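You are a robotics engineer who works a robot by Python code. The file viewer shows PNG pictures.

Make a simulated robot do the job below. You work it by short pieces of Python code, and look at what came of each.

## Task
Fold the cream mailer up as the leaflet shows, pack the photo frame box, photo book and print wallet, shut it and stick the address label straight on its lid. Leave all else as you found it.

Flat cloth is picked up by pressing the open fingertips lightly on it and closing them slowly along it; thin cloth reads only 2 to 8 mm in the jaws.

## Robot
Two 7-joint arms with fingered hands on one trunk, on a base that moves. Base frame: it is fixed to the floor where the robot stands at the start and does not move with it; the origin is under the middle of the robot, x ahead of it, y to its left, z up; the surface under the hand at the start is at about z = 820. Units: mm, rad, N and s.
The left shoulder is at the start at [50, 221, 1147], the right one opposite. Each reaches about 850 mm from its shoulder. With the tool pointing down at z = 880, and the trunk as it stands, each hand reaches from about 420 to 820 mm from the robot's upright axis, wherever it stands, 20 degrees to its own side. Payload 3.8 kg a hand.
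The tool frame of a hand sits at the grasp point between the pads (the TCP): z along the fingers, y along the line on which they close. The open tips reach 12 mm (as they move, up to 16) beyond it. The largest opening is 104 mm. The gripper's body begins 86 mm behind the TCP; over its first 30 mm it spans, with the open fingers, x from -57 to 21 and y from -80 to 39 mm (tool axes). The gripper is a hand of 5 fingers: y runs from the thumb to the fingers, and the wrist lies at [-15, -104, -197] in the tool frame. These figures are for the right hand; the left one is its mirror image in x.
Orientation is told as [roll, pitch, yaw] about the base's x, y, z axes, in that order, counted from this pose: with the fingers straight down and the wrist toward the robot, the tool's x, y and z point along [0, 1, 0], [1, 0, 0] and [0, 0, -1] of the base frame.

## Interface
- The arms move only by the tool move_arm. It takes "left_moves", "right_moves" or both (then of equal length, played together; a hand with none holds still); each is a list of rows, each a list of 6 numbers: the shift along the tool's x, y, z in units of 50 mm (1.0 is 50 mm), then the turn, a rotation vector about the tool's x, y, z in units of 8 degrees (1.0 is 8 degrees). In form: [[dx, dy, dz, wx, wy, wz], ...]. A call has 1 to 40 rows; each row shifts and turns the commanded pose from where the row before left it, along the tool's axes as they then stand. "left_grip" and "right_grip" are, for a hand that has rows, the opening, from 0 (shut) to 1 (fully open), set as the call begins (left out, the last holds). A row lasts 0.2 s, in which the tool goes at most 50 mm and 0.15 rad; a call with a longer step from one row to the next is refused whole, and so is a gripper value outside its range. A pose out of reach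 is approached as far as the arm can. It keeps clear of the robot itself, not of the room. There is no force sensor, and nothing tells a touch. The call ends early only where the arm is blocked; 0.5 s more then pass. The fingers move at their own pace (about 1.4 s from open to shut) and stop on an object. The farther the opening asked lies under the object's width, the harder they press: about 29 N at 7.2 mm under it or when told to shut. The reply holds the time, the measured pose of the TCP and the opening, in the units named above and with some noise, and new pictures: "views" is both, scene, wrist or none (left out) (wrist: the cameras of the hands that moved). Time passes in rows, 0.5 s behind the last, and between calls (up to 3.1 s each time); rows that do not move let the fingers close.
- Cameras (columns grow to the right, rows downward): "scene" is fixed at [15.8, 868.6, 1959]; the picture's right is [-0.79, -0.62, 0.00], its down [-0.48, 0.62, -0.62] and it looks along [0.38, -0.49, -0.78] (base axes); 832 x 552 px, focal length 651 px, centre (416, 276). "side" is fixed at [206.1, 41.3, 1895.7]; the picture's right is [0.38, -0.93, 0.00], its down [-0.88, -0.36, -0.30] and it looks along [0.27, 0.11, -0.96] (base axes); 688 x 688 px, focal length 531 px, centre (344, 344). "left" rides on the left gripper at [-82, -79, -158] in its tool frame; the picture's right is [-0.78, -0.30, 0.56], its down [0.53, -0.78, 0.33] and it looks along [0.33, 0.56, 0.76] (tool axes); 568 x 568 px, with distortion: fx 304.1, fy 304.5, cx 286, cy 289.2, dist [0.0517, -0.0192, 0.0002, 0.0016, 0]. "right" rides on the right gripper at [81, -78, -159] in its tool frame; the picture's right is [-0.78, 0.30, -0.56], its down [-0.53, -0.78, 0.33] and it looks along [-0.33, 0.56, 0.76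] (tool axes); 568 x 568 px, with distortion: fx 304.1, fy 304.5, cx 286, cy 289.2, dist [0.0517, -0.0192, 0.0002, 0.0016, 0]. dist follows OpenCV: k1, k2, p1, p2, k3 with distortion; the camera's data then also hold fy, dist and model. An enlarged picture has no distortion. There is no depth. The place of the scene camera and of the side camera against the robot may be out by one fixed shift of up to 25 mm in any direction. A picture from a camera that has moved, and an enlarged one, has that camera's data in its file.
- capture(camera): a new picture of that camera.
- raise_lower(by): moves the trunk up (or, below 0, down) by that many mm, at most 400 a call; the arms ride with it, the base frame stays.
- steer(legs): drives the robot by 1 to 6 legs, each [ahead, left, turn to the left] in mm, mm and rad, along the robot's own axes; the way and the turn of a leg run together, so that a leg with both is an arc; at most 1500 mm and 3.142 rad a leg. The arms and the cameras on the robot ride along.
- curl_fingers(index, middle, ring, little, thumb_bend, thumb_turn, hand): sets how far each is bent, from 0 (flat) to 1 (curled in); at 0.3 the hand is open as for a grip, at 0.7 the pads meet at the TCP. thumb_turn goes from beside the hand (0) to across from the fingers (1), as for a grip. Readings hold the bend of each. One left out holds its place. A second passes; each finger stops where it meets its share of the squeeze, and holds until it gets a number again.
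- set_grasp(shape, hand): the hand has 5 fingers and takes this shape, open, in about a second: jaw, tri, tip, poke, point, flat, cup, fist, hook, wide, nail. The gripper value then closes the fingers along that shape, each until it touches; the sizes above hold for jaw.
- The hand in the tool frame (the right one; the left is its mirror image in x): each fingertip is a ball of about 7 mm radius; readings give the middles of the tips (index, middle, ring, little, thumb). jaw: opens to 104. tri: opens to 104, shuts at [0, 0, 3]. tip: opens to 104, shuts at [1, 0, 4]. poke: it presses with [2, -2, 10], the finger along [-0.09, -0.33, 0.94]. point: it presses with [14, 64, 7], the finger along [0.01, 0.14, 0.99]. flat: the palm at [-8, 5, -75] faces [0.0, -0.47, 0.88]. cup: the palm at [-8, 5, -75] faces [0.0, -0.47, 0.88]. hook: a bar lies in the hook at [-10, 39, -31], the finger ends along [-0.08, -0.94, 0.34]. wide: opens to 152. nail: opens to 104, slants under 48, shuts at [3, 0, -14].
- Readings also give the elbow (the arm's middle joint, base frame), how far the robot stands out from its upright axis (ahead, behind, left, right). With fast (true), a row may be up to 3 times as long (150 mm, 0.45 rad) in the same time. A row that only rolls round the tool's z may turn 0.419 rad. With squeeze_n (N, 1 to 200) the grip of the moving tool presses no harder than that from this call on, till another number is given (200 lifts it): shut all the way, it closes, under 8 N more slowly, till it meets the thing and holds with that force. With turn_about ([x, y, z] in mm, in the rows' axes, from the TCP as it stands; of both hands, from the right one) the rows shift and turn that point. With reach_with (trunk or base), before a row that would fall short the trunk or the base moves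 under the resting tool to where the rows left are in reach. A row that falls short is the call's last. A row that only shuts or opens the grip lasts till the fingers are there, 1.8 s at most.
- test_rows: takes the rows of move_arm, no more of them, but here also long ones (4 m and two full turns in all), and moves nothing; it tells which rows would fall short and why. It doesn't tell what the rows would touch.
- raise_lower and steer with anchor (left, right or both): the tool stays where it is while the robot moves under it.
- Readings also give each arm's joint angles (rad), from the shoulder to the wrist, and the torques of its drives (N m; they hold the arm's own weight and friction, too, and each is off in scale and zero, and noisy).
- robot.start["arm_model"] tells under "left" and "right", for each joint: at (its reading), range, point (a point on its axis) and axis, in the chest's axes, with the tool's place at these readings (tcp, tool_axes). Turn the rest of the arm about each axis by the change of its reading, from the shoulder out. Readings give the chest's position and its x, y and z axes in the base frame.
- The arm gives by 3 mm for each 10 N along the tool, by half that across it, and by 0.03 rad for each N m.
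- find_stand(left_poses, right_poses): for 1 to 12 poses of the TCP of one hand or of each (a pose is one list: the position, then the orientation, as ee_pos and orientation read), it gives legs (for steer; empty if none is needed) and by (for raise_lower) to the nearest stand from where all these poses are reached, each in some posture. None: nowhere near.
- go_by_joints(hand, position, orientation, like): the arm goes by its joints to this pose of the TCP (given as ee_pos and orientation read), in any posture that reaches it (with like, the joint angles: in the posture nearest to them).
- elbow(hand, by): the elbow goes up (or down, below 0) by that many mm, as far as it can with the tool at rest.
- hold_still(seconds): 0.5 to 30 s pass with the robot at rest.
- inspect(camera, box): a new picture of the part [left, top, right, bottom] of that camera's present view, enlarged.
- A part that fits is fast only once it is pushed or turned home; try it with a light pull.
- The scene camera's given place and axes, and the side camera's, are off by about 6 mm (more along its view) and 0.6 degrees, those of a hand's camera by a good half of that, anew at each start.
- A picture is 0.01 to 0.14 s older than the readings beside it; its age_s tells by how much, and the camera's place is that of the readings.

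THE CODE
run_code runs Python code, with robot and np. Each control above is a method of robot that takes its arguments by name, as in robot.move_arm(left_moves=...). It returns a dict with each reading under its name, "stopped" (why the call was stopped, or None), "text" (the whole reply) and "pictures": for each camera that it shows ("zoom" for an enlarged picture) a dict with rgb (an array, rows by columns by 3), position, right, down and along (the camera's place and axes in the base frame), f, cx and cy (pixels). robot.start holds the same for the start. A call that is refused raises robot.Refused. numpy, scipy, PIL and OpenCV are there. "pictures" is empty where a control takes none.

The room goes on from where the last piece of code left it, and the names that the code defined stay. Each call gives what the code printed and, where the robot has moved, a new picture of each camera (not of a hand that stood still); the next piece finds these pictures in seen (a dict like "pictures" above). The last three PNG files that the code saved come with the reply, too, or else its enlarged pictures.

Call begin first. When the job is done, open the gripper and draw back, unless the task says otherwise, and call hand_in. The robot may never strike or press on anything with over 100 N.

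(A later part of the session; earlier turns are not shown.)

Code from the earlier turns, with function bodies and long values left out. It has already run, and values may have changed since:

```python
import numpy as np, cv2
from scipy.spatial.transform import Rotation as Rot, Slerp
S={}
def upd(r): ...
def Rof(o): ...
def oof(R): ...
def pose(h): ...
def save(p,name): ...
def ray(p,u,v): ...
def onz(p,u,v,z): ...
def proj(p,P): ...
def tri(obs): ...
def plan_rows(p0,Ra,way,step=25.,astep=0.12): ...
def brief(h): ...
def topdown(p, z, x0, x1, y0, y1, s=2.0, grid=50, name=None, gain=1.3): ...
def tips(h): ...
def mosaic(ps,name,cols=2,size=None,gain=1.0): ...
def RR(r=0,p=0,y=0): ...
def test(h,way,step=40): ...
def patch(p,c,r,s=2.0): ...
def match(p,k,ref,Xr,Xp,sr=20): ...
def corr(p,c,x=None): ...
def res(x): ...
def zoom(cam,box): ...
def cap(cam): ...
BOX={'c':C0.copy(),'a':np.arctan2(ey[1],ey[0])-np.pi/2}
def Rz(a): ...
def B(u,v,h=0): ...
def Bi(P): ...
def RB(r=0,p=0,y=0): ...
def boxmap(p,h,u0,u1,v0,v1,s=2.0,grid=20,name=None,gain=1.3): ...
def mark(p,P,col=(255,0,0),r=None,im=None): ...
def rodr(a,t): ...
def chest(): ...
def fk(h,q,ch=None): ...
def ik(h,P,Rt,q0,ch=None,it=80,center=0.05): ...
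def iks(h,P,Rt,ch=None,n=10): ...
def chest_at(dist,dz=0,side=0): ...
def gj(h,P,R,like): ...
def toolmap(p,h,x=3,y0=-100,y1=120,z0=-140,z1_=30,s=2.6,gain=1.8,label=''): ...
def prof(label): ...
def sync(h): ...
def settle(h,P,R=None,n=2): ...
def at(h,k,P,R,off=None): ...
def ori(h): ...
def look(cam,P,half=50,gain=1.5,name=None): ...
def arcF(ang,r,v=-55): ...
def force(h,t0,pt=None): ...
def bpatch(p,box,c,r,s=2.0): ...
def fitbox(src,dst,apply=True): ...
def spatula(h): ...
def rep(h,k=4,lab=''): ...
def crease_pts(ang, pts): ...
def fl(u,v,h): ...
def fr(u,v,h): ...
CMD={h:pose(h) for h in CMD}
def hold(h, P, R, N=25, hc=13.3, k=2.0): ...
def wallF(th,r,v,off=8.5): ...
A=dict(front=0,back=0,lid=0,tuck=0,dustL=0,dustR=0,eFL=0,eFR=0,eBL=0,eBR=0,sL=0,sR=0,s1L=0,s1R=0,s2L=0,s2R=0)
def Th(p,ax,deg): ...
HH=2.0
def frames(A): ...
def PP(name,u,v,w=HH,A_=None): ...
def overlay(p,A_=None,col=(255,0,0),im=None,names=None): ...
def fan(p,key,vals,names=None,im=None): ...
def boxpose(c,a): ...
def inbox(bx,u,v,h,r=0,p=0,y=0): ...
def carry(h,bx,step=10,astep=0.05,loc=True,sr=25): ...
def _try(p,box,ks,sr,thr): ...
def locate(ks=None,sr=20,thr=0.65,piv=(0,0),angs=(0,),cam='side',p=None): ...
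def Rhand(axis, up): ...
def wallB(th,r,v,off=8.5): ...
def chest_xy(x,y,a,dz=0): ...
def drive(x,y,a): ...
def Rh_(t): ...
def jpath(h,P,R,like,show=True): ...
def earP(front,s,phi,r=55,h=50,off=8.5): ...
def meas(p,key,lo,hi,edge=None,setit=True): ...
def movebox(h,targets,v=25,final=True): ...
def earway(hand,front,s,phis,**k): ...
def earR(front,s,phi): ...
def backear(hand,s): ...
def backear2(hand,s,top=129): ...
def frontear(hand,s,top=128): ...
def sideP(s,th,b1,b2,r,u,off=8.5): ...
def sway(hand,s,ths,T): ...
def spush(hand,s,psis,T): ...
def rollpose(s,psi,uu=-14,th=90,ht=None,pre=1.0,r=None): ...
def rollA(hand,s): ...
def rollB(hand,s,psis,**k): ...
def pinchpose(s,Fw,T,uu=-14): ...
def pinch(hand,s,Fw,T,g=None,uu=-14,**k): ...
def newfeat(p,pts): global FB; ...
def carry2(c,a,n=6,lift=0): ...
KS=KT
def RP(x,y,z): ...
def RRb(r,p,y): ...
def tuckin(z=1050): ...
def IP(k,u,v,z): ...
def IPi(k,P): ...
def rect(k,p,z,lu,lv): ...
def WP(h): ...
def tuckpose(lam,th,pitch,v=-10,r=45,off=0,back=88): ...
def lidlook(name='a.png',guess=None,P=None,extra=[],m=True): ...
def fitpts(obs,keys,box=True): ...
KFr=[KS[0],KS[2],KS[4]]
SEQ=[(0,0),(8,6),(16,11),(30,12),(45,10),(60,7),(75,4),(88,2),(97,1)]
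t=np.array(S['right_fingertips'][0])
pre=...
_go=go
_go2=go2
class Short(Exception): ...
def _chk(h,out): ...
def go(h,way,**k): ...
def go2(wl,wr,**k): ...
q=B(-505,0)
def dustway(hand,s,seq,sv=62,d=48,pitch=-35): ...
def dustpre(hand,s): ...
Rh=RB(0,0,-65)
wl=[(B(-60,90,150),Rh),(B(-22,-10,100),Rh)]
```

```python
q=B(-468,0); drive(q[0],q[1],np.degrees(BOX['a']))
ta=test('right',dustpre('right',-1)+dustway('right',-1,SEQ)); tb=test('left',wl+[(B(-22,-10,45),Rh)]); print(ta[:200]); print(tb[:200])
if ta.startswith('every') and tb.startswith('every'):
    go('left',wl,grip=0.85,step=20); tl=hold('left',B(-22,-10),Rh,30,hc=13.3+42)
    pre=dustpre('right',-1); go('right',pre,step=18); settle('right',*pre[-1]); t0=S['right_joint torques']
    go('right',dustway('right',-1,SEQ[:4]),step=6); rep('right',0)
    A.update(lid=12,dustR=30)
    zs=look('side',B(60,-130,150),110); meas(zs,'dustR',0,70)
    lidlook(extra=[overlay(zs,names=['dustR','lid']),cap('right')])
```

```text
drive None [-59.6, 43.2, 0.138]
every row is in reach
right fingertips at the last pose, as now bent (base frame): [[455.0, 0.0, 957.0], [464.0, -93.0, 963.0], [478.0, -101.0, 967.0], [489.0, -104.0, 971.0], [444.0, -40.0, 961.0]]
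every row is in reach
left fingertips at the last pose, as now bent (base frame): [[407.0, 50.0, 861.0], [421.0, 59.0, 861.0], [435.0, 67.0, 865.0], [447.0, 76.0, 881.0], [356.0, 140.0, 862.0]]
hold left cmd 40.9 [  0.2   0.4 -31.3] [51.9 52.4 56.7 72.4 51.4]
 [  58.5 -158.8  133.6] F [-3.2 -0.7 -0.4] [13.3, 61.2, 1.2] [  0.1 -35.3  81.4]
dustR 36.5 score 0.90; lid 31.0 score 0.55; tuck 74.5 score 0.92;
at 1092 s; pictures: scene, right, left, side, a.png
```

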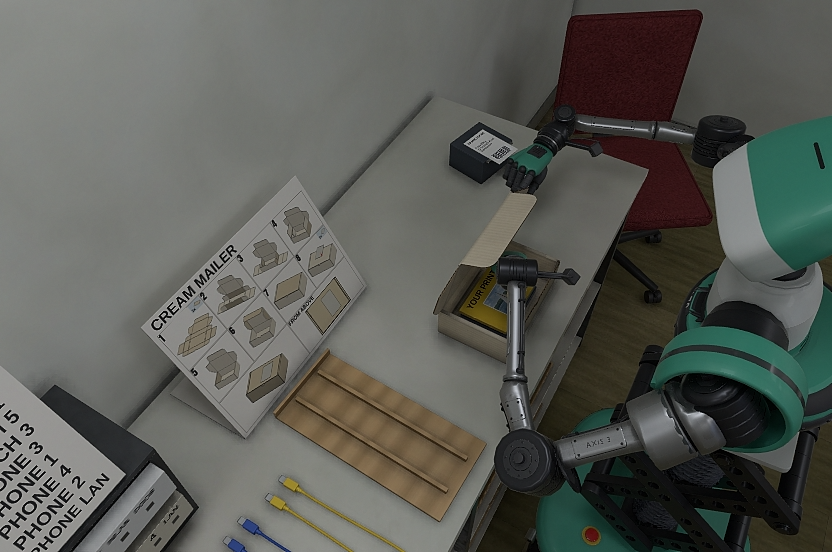

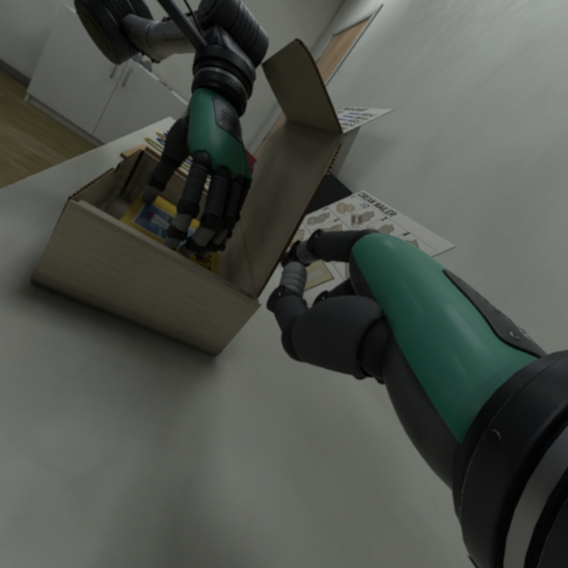

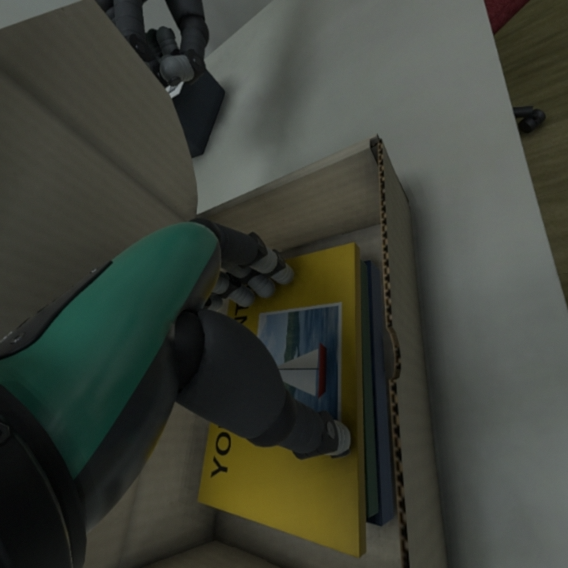

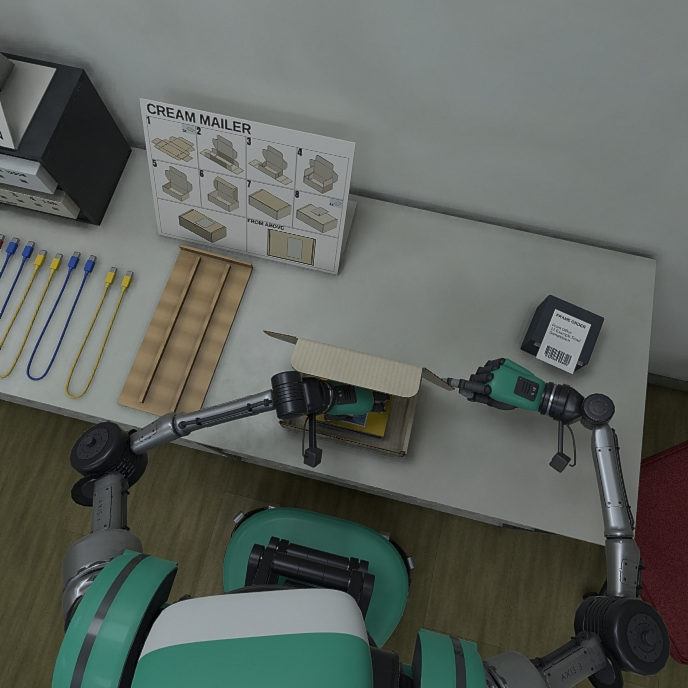

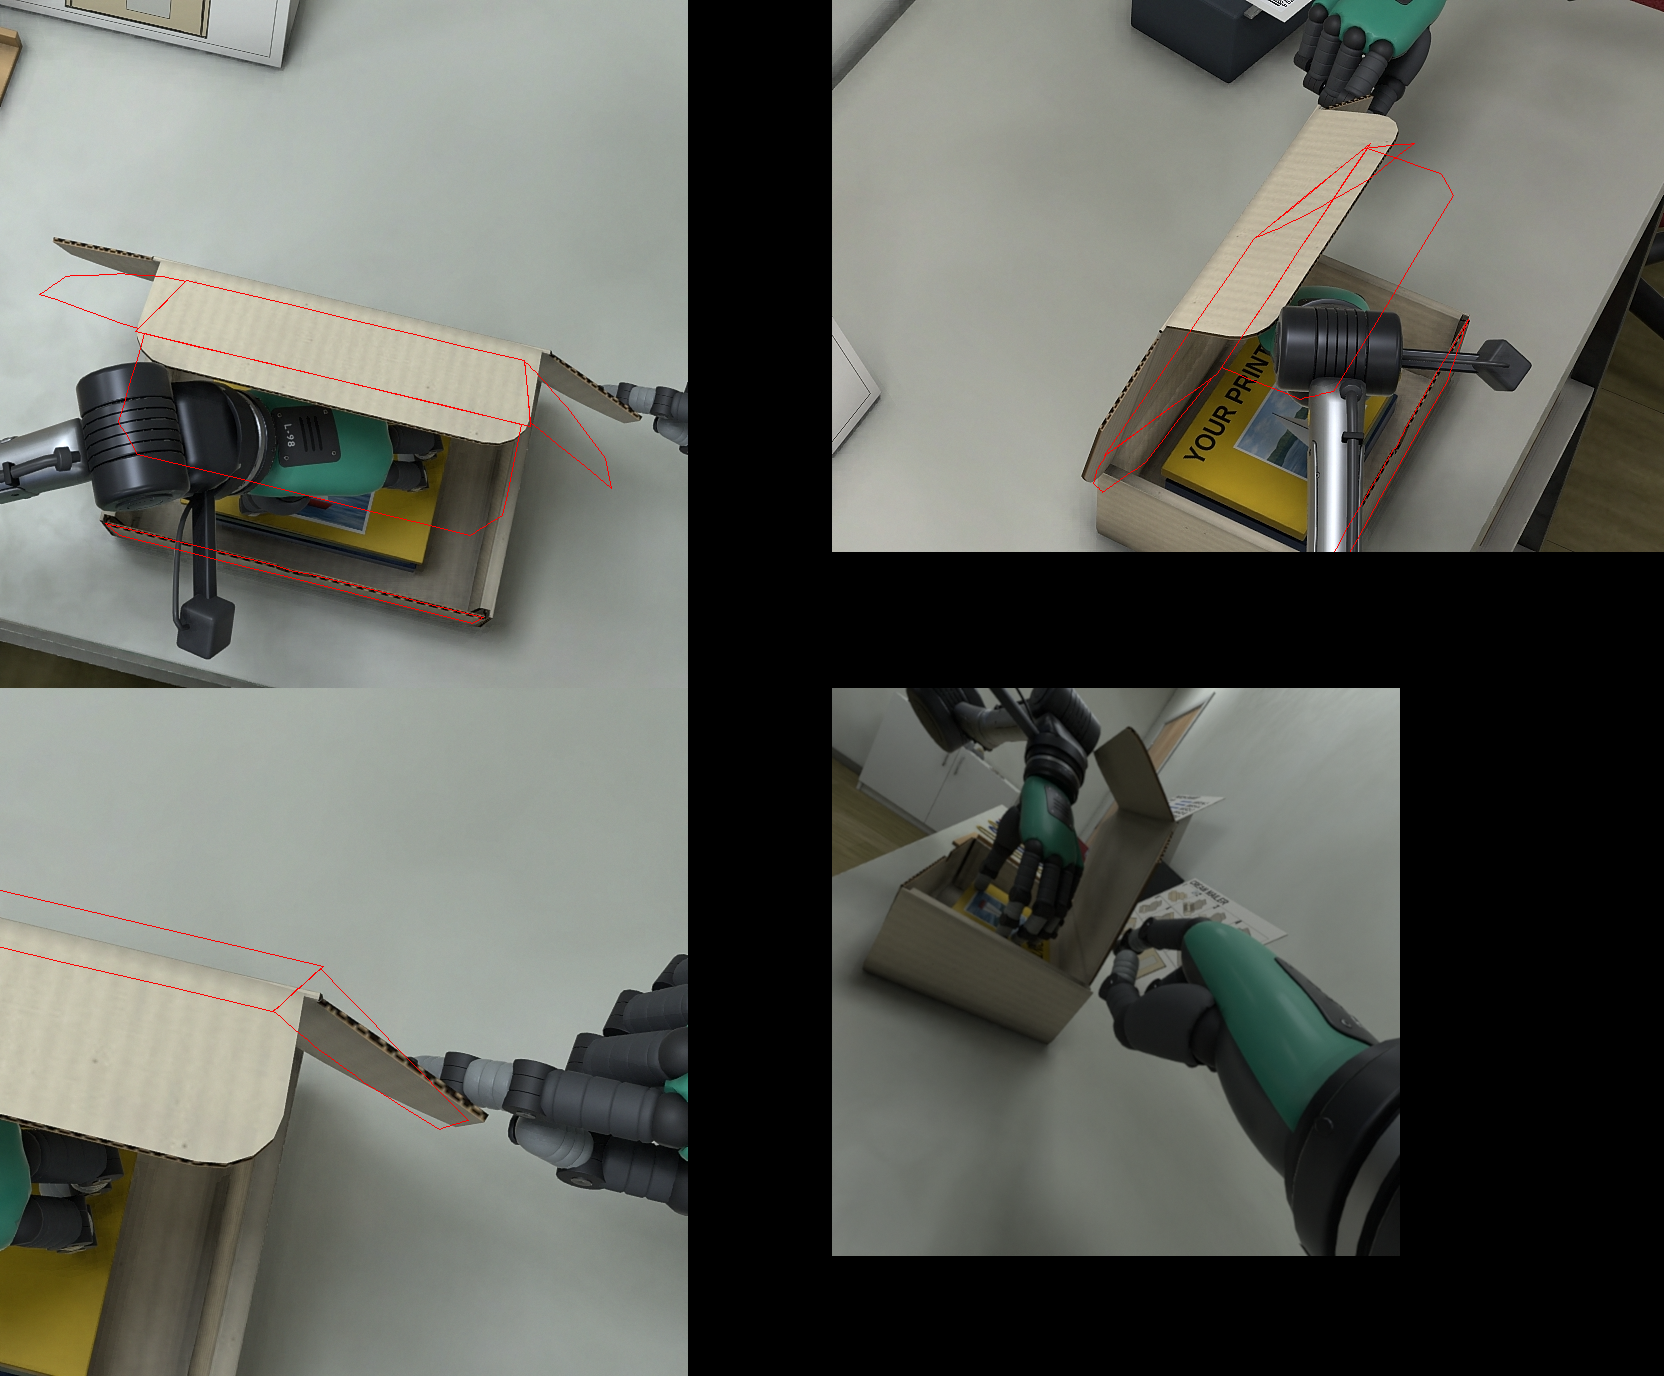

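```python
A.update(lid=15,tuck=60)
go('right',dustway('right',-1,SEQ[4:7]),step=6); rep('right',0)
A.update(lid=6,dustR=75); z1=look('side',B(60,-110,150),110); meas(z1,'dustR',55,100); i1=overlay(z1,names=['dustR','lid'])
go('right',dustway('right',-1,SEQ[7:]),step=6); rep('right',0)
A.update(lid=2,dustR=95); z2=look('side',B(60,-110,150),110); meas(z2,'dustR',75,115); i2=overlay(z2,names=['dustR','lid'])
go('right',dustway('right',-1,[(80,2),(62,2),(45,2)]),step=8); go('right',dustpre('right',-1)[0])
A.update(lid=3,dustR=60); z3=look('side',B(60,-110,150),110); meas(z3,'dustR',40,90); i3=overlay(z3,names=['dustR','lid'])
mosaic([i1,i2,i3,cap('right')],'a.png')
```

```text
[  35.1 -132.2  139.3] F [-2.1 -1.5 -0.8] [15.1, 62.9, -0.3] [  0.5 -35.1  75.1]
dustR 78.0 score 0.65;  [  36.5 -114.3  140.2] F [-1.  -2.  -2.5] [12.9, 62.6, 0.3] [  0.2 -35.6  72.5]
dustR 90.0 score 0.73; dustR 89.5 score 0.75;
at 1099 s; pictures: scene, right, side, a.png
```

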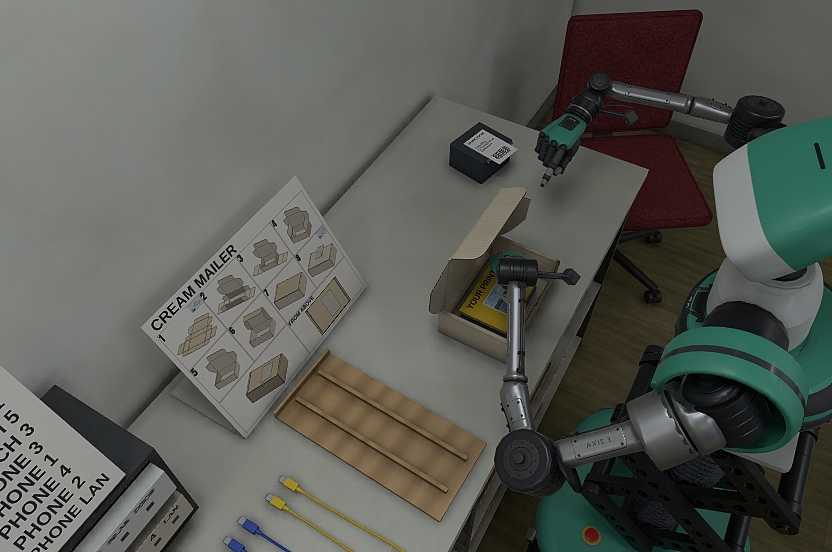

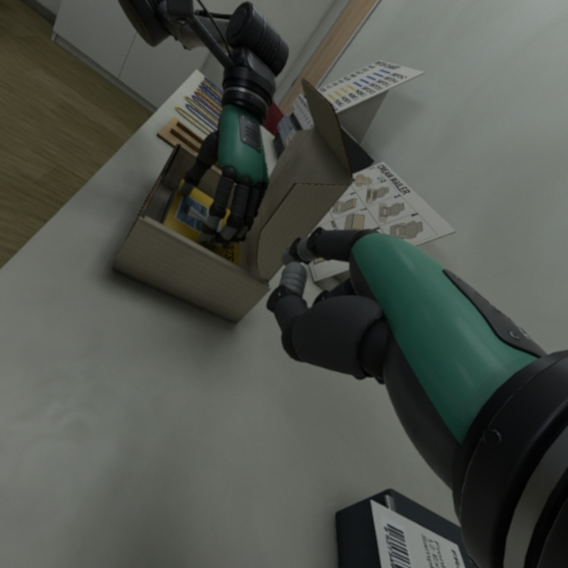

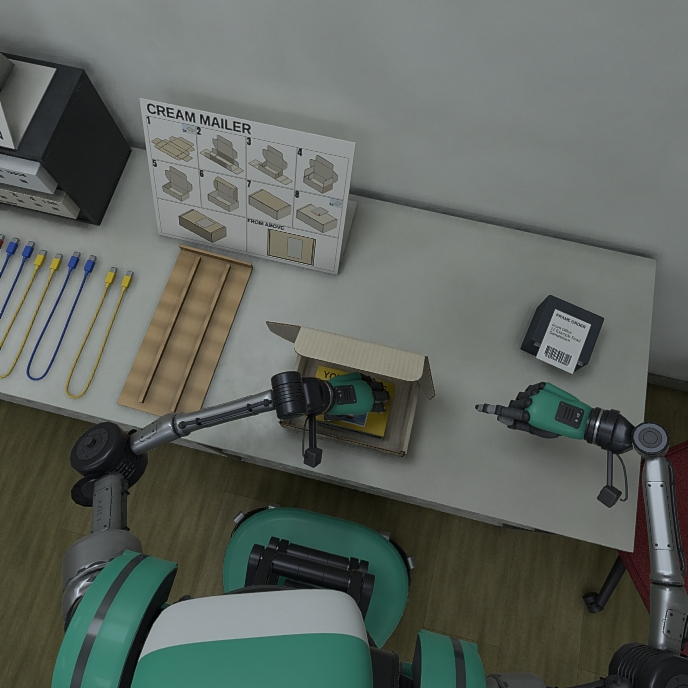

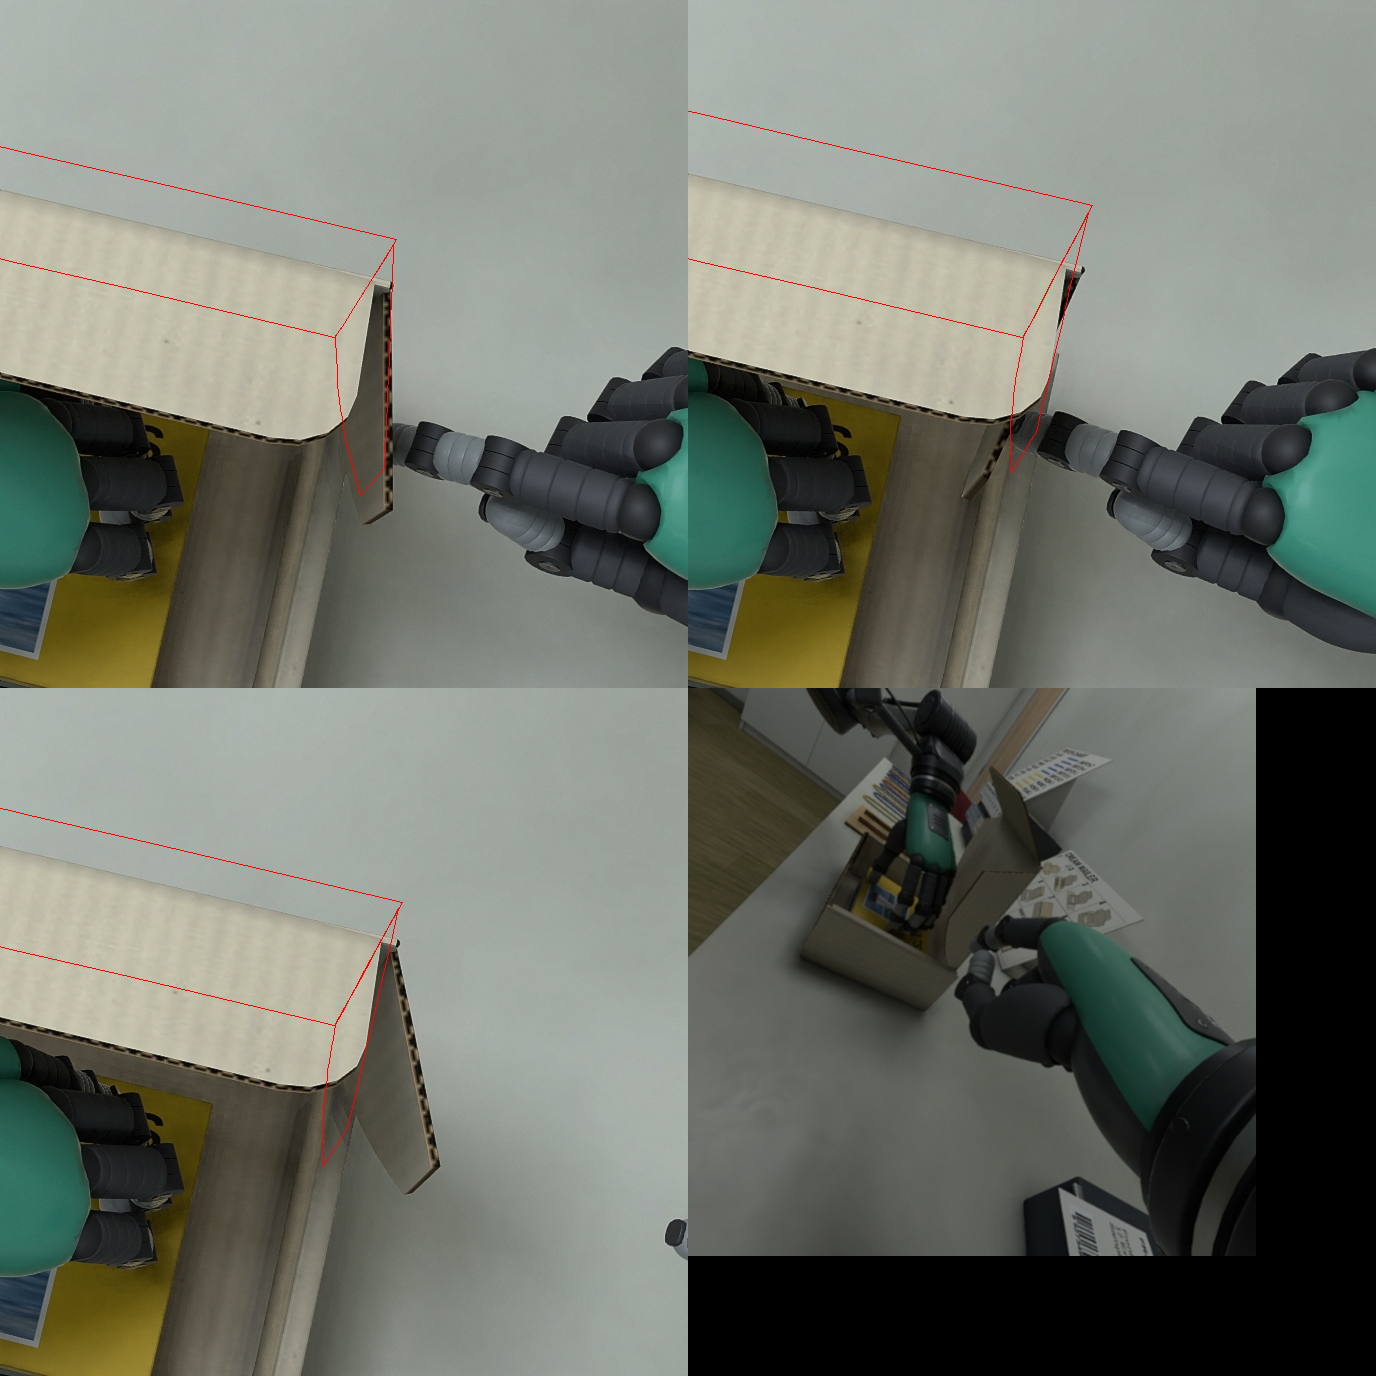

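```python
A.update(lid=8,dustR=65,tuck=60)
go('left',(CMD['left'][0]+[0,0,30],None),step=8); go('left',[(B(-45,10,125),Rh),(B(-90,150,170),Rh),(B(-80,290,200),RB(0,-15,-75))],step=22)
upd(robot.set_grasp(shape='point',hand='left'))
go('right',(B(-90,-260,190),RB(0,-10,70))); upd(robot.set_grasp(shape='jaw',hand='right'))
locate(ks=KS); zs,zc=lidlook('b.png')
Rh2=RB(0,0,65); wr=[(B(-70,-120,150),Rh2),(B(-45,-10,125),Rh2),(B(-22,10,100),Rh2)]
A['lid']=8
SEQL=[(0,8),(8,11),(16,14),(30,15),(45,14),(60,12),(75,10),(88,9),(97,8)]
def dustpre(hand,s):
    t=np.array(S[hand+'_fingertips'][0])
    return [at(hand,0,B(20,s*225,170),RB(0,-25,-s*80),t),at(hand,0,B(100,s*200,140),RB(0,-35,-s*86),t)]+dustway(hand,s,[(-12,8)])
ta=test('left',dustpre('left',1)+dustway('left',1,SEQL)); tb=test('right',wr+[(B(-22,10,45),Rh2)]); print(ta[:200]); print(tb[:200])
if ta.startswith('every') and tb.startswith('every'):
    go('right',wr,grip=0.85,step=20); tr=hold('right',B(-22,10),Rh2,30,hc=13.3+42)
    pre=dustpre('left',1); go('left',pre,step=18); settle('left',*pre[-1]); t0=S['left_joint torques']
    go('left',dustway('left',1,SEQL[:5]),step=6); rep('left',0)
    lidlook(guess=dict(lid=16,dustL=42),m=False)
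```

```text
locate n 2 moved [0. 0.] turn 0.0 -> [403.8 110. ] 7.93
lid 7.5 score 0.64; tuck 56.5 score 0.58; 
every row is in reach
left fingertips at the last pose, as now bent (base frame): [[416.0, 227.0, 952.0], [399.0, 318.0, 960.0], [410.0, 329.0, 961.0], [420.0, 337.0, 965.0], [395.0, 262.0, 956.0]]
every row is in reach
right fingertips at the last pose, as now bent (base frame): [[391.0, 176.0, 865.0], [406.0, 167.0, 864.0], [423.0, 164.0, 867.0], [435.0, 154.0, 884.0], [361.0, 61.0, 866.0]]
hold right cmd 40.5 [  0.6   4.6 -28.2] [52.4 52.9 57.7 71.2 51.2]
 [ 43.  153.7 131.2] F [-5.1  4.1 -1.5] [-14.2, 62.0, -0.2] [  0.1 -35.  -79.5]
at 1127 s; pictures: scene, right, left, side, b.png, a.png
```

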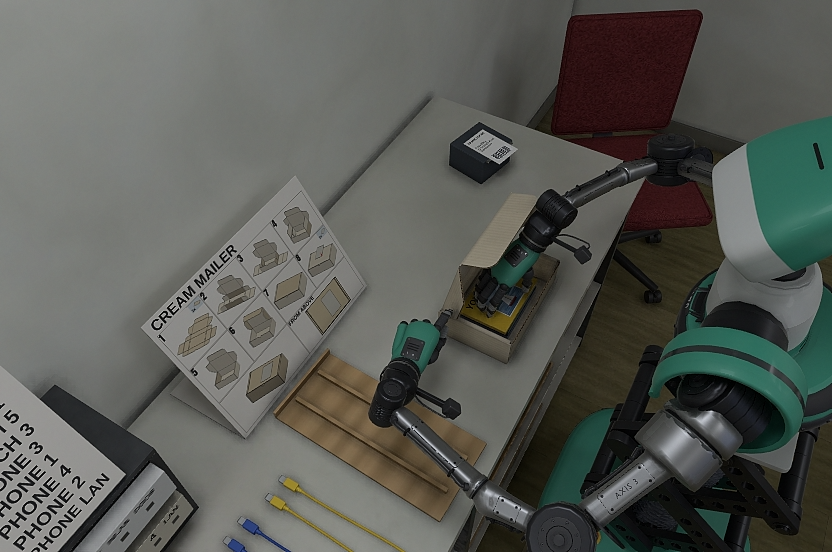

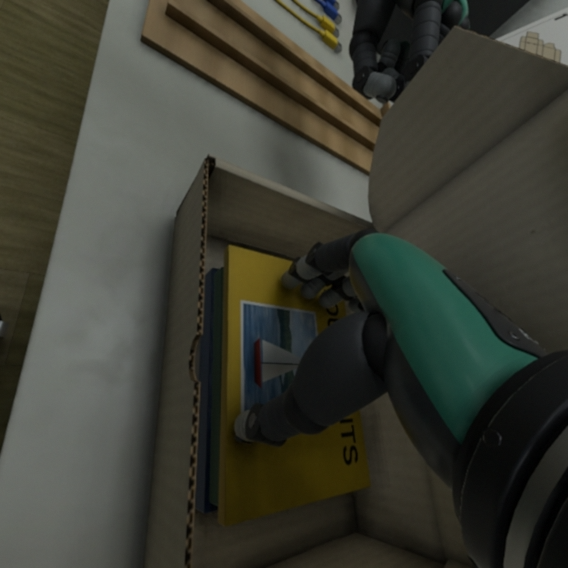

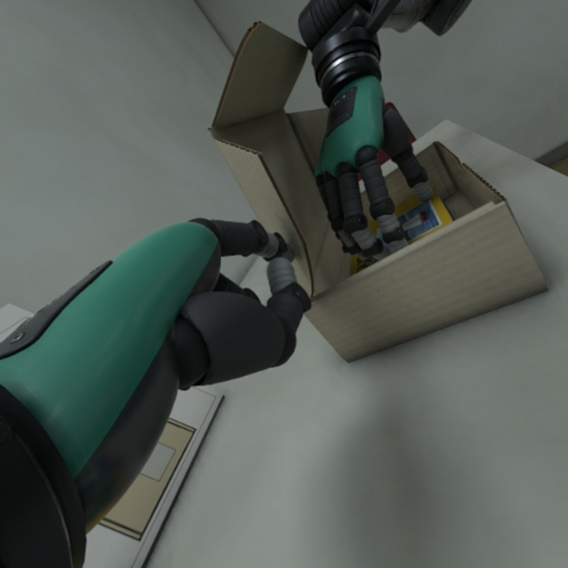

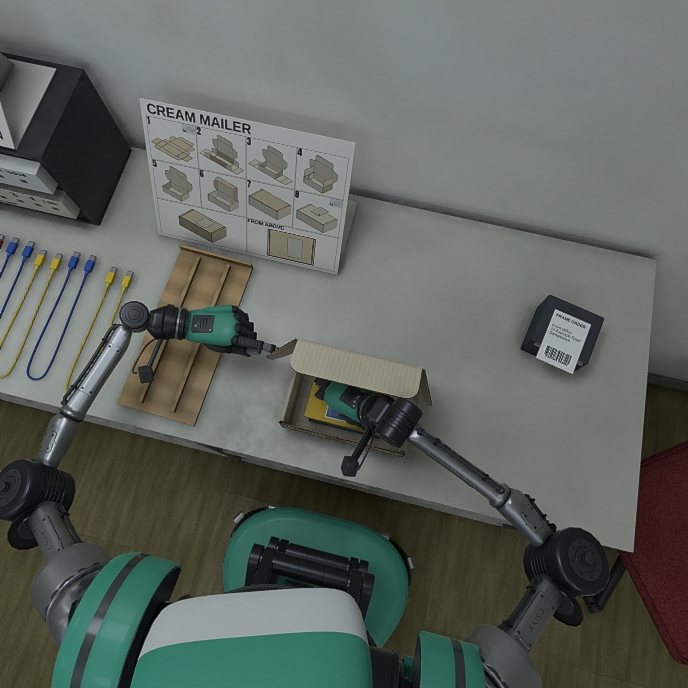

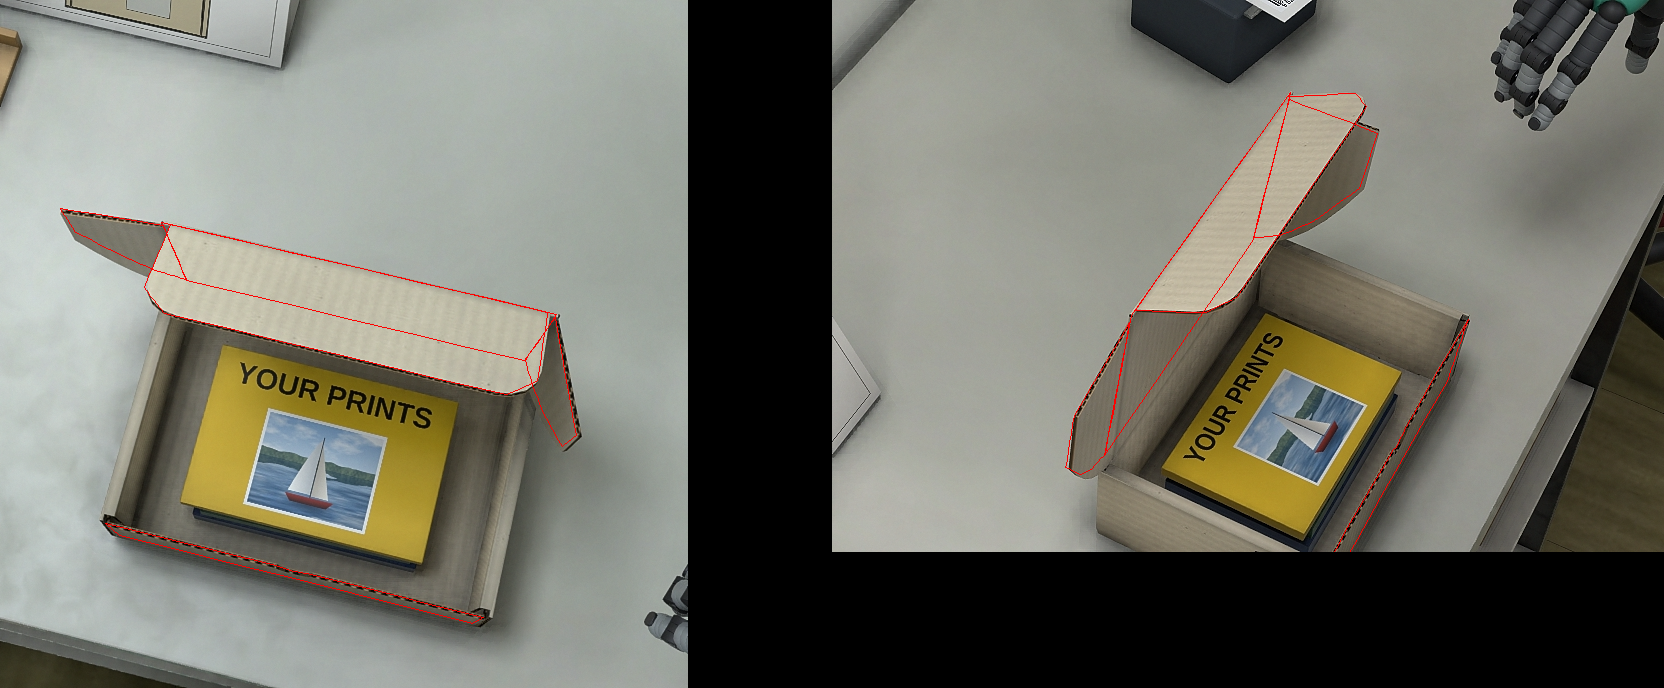

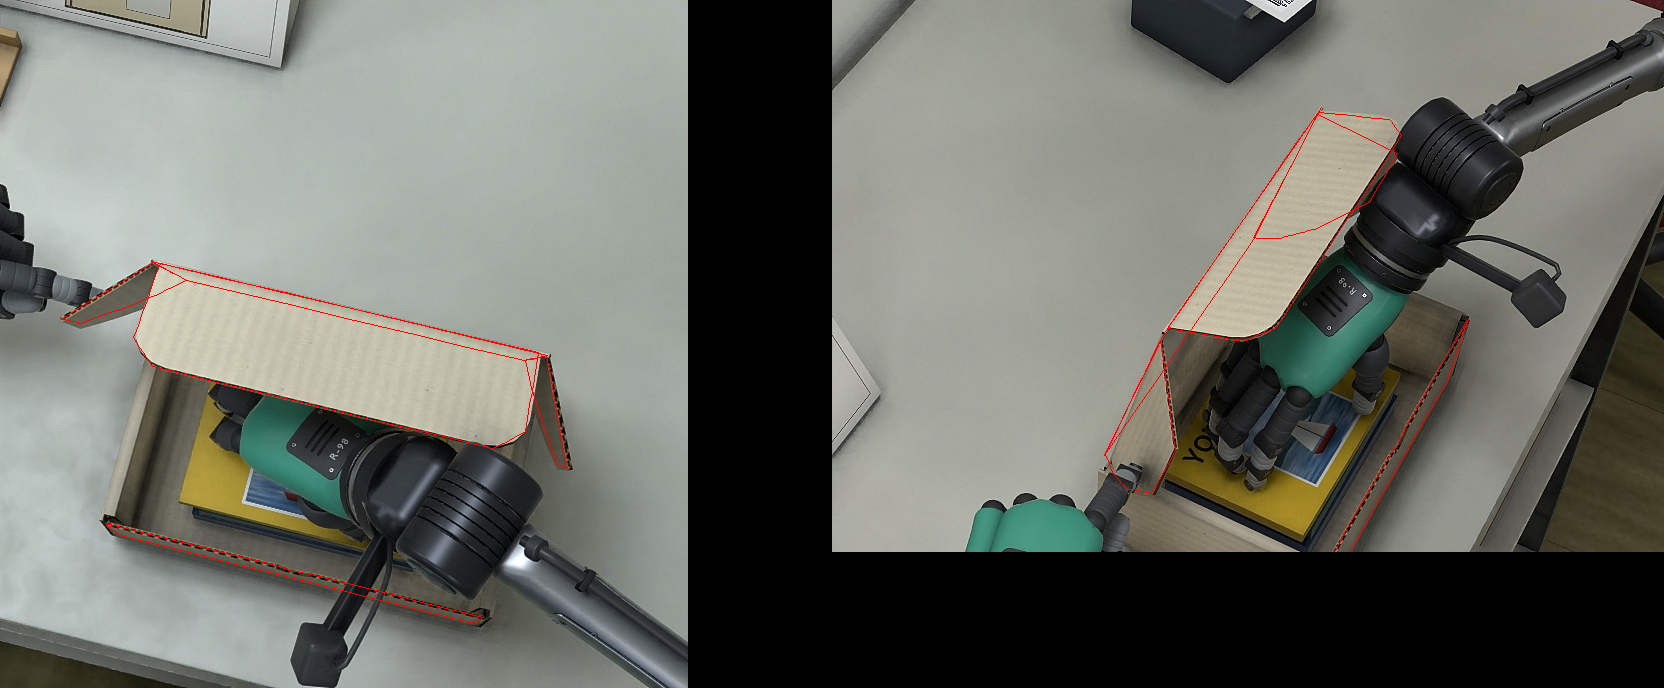

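```python
go('left',dustway('left',1,SEQL[5:]),step=6); rep('left',0)
A.update(lid=11,dustL=98); z2=look('side',B(60,110,150),110); i2=overlay(z2,names=['dustL','lid'])
go('left',dustway('left',1,[(80,9),(62,9),(45,9)]),step=8); go('left',dustpre('left',1)[0])
go('right',(CMD['right'][0]+[0,0,25],None),step=8); go('right',[(B(-50,0,120),Rh2),(B(-100,-140,170),Rh2),(B(-80,-290,200),RB(0,-15,75))],step=22)
upd(robot.set_grasp(shape='point',hand='right')); upd(robot.hold_still(seconds=1.0))
locate(ks=KS); A.update(dustL=65); zs,zc=lidlook(extra=[i2])
meas(zs,'dustL',50,85); meas(zs,'dustR',50,85)
TP={h:np.array(S[h+'_fingertips'][0]) for h in CMD}; print(TP)
def clampway(hand,seq,sv=108,d=46,back=88.5):
    s=1 if hand=='left' else -1; n='L' if s>0 else 'R'
    return [at(hand,0,PP('dust'+n,152+sv,s*(112+d),HH-8.3,{**A,'back':back,'lid':lam,'dust'+n:be}),RB(0,-35,-s*76),TP[hand]) for be,lam in seq]
for h in CMD: print(test(h,clampway(h,[(45,9),(94,9),(94,30),(94,55)]))[:120])
```

```text
[ 27.6 115.8 133.8] F [-1.2  4.3 -2.2] [-13.9, 63.6, -0.9] [  0.3 -34.8 -72.9]
locate n 2 moved [0. 0.] turn 0.0 -> [403.8 110. ] 7.93
lid 6.0 score 0.79; tuck 61.5 score 0.57; 
dustL 63.5 score 0.65; dustR 65.0 score 0.57; {'left': array([-13.9,  62. ,   0.1]), 'right': array([14.6, 62.5,  0.1])}
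every row is in reach
left fingertips at the last pose, as now bent (base frame): [[353.0, 221.0, 922.0], [342.0, 314.0,
every row is in reach
right fingertips at the last pose, as now bent (base frame): [[386.0, -10.0, 922.0], [399.0, -102.
at 1140 s; pictures: scene, right, left, side, a.png
```

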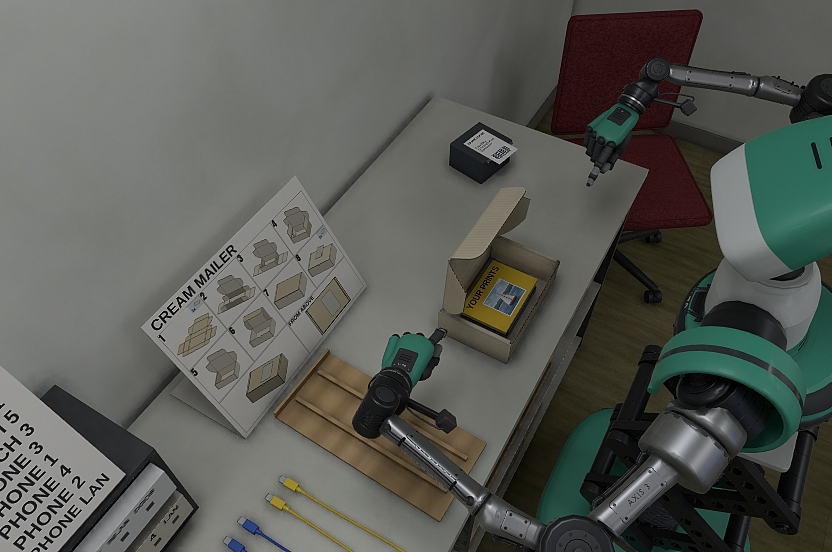

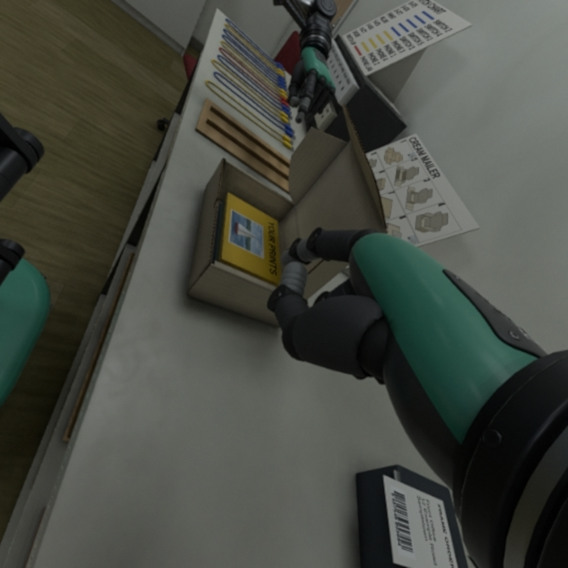

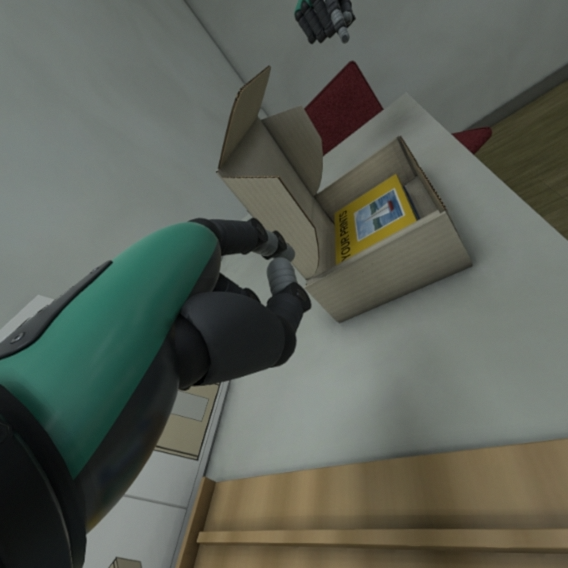

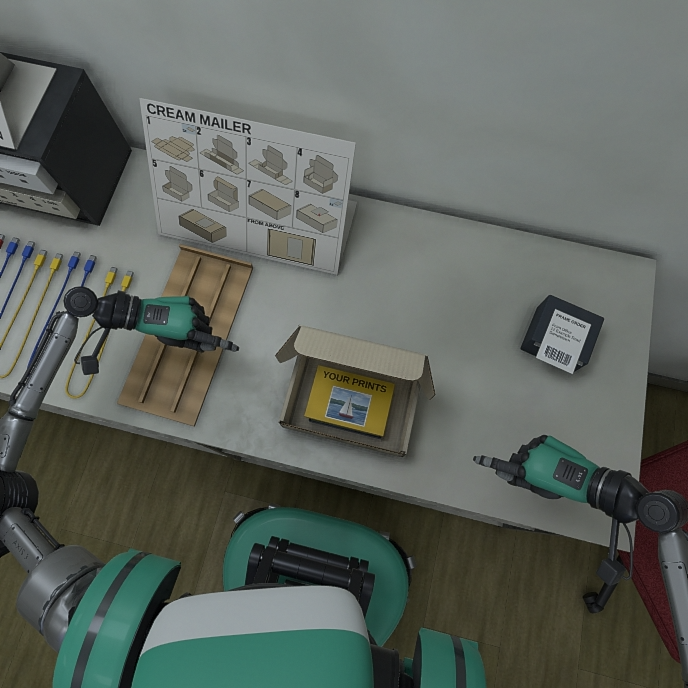

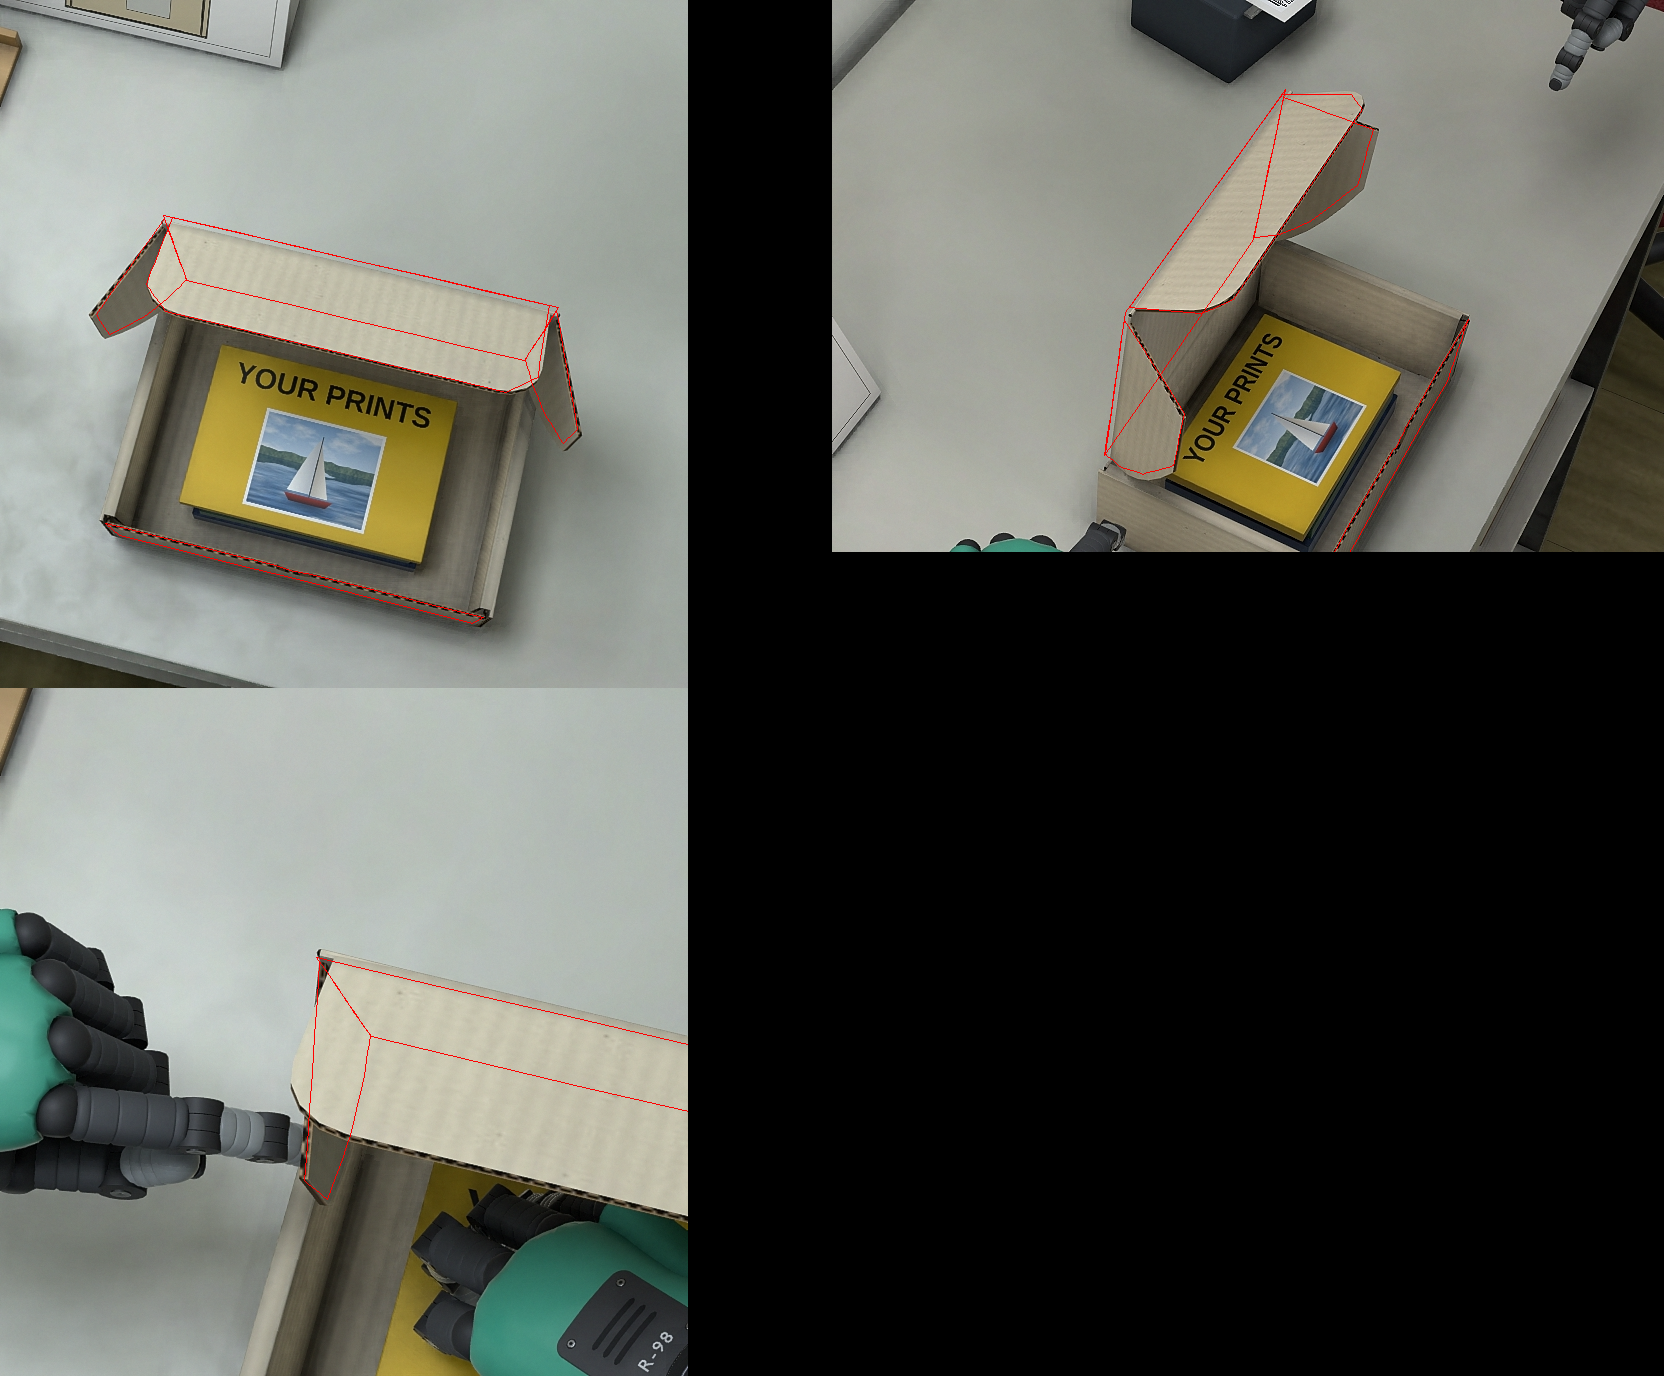

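```python
A.update(lid=7.5,tuck=57)
def both(seq,step=5,**k): return go2(clampway('left',seq,**k),clampway('right',seq,**k),step=step,astep=0.1)
pre={h:at(h,0,B(25,s*190,175),RB(0,-35,-s*76),TP[h]) for h,s in (('left',1),('right',-1))}
go2(pre['left'],pre['right'],step=20)
both([(48,7.5)],step=10)
for h in CMD: settle(h,*clampway(h,[(48,7.5)])[0])
T0={h:S[h+'_joint torques'] for h in CMD}
def rep2():
    for h in CMD: print(h,Bi(tips(h))[0],force(h,T0[h],tips(h)[0]),end=' | ')
    print()
both([(62,7.5),(75,8),(85,9),(95,10)]); rep2()
both([(95,18)]); rep2()
locate(ks=KS)
lidlook(guess=dict(back=88.5,lid=18,dustL=92,dustR=92,tuck=57),m=False,extra=[look('left',B(60,116,85),60,gain=1.5),look('right',B(60,-116,85),60,gain=1.5)]);
```

```text
left [ 16.6 117.4 175.2] [-0.8 -1.1 -0.2] | right [  21.9 -116.   174.3] [-0.4  2.4 -0.5] | 
left [  4.1 113.6 166.4] [-0.8  0.2 -0.7] | right [   7.6 -114.8  165.1] [-0.6  0.4 -0.7] | 
locate n 2 moved [0. 0.] turn 0.0 -> [403.8 110. ] 7.93
at 1150 s; pictures: scene, right, left, side, a.png
```

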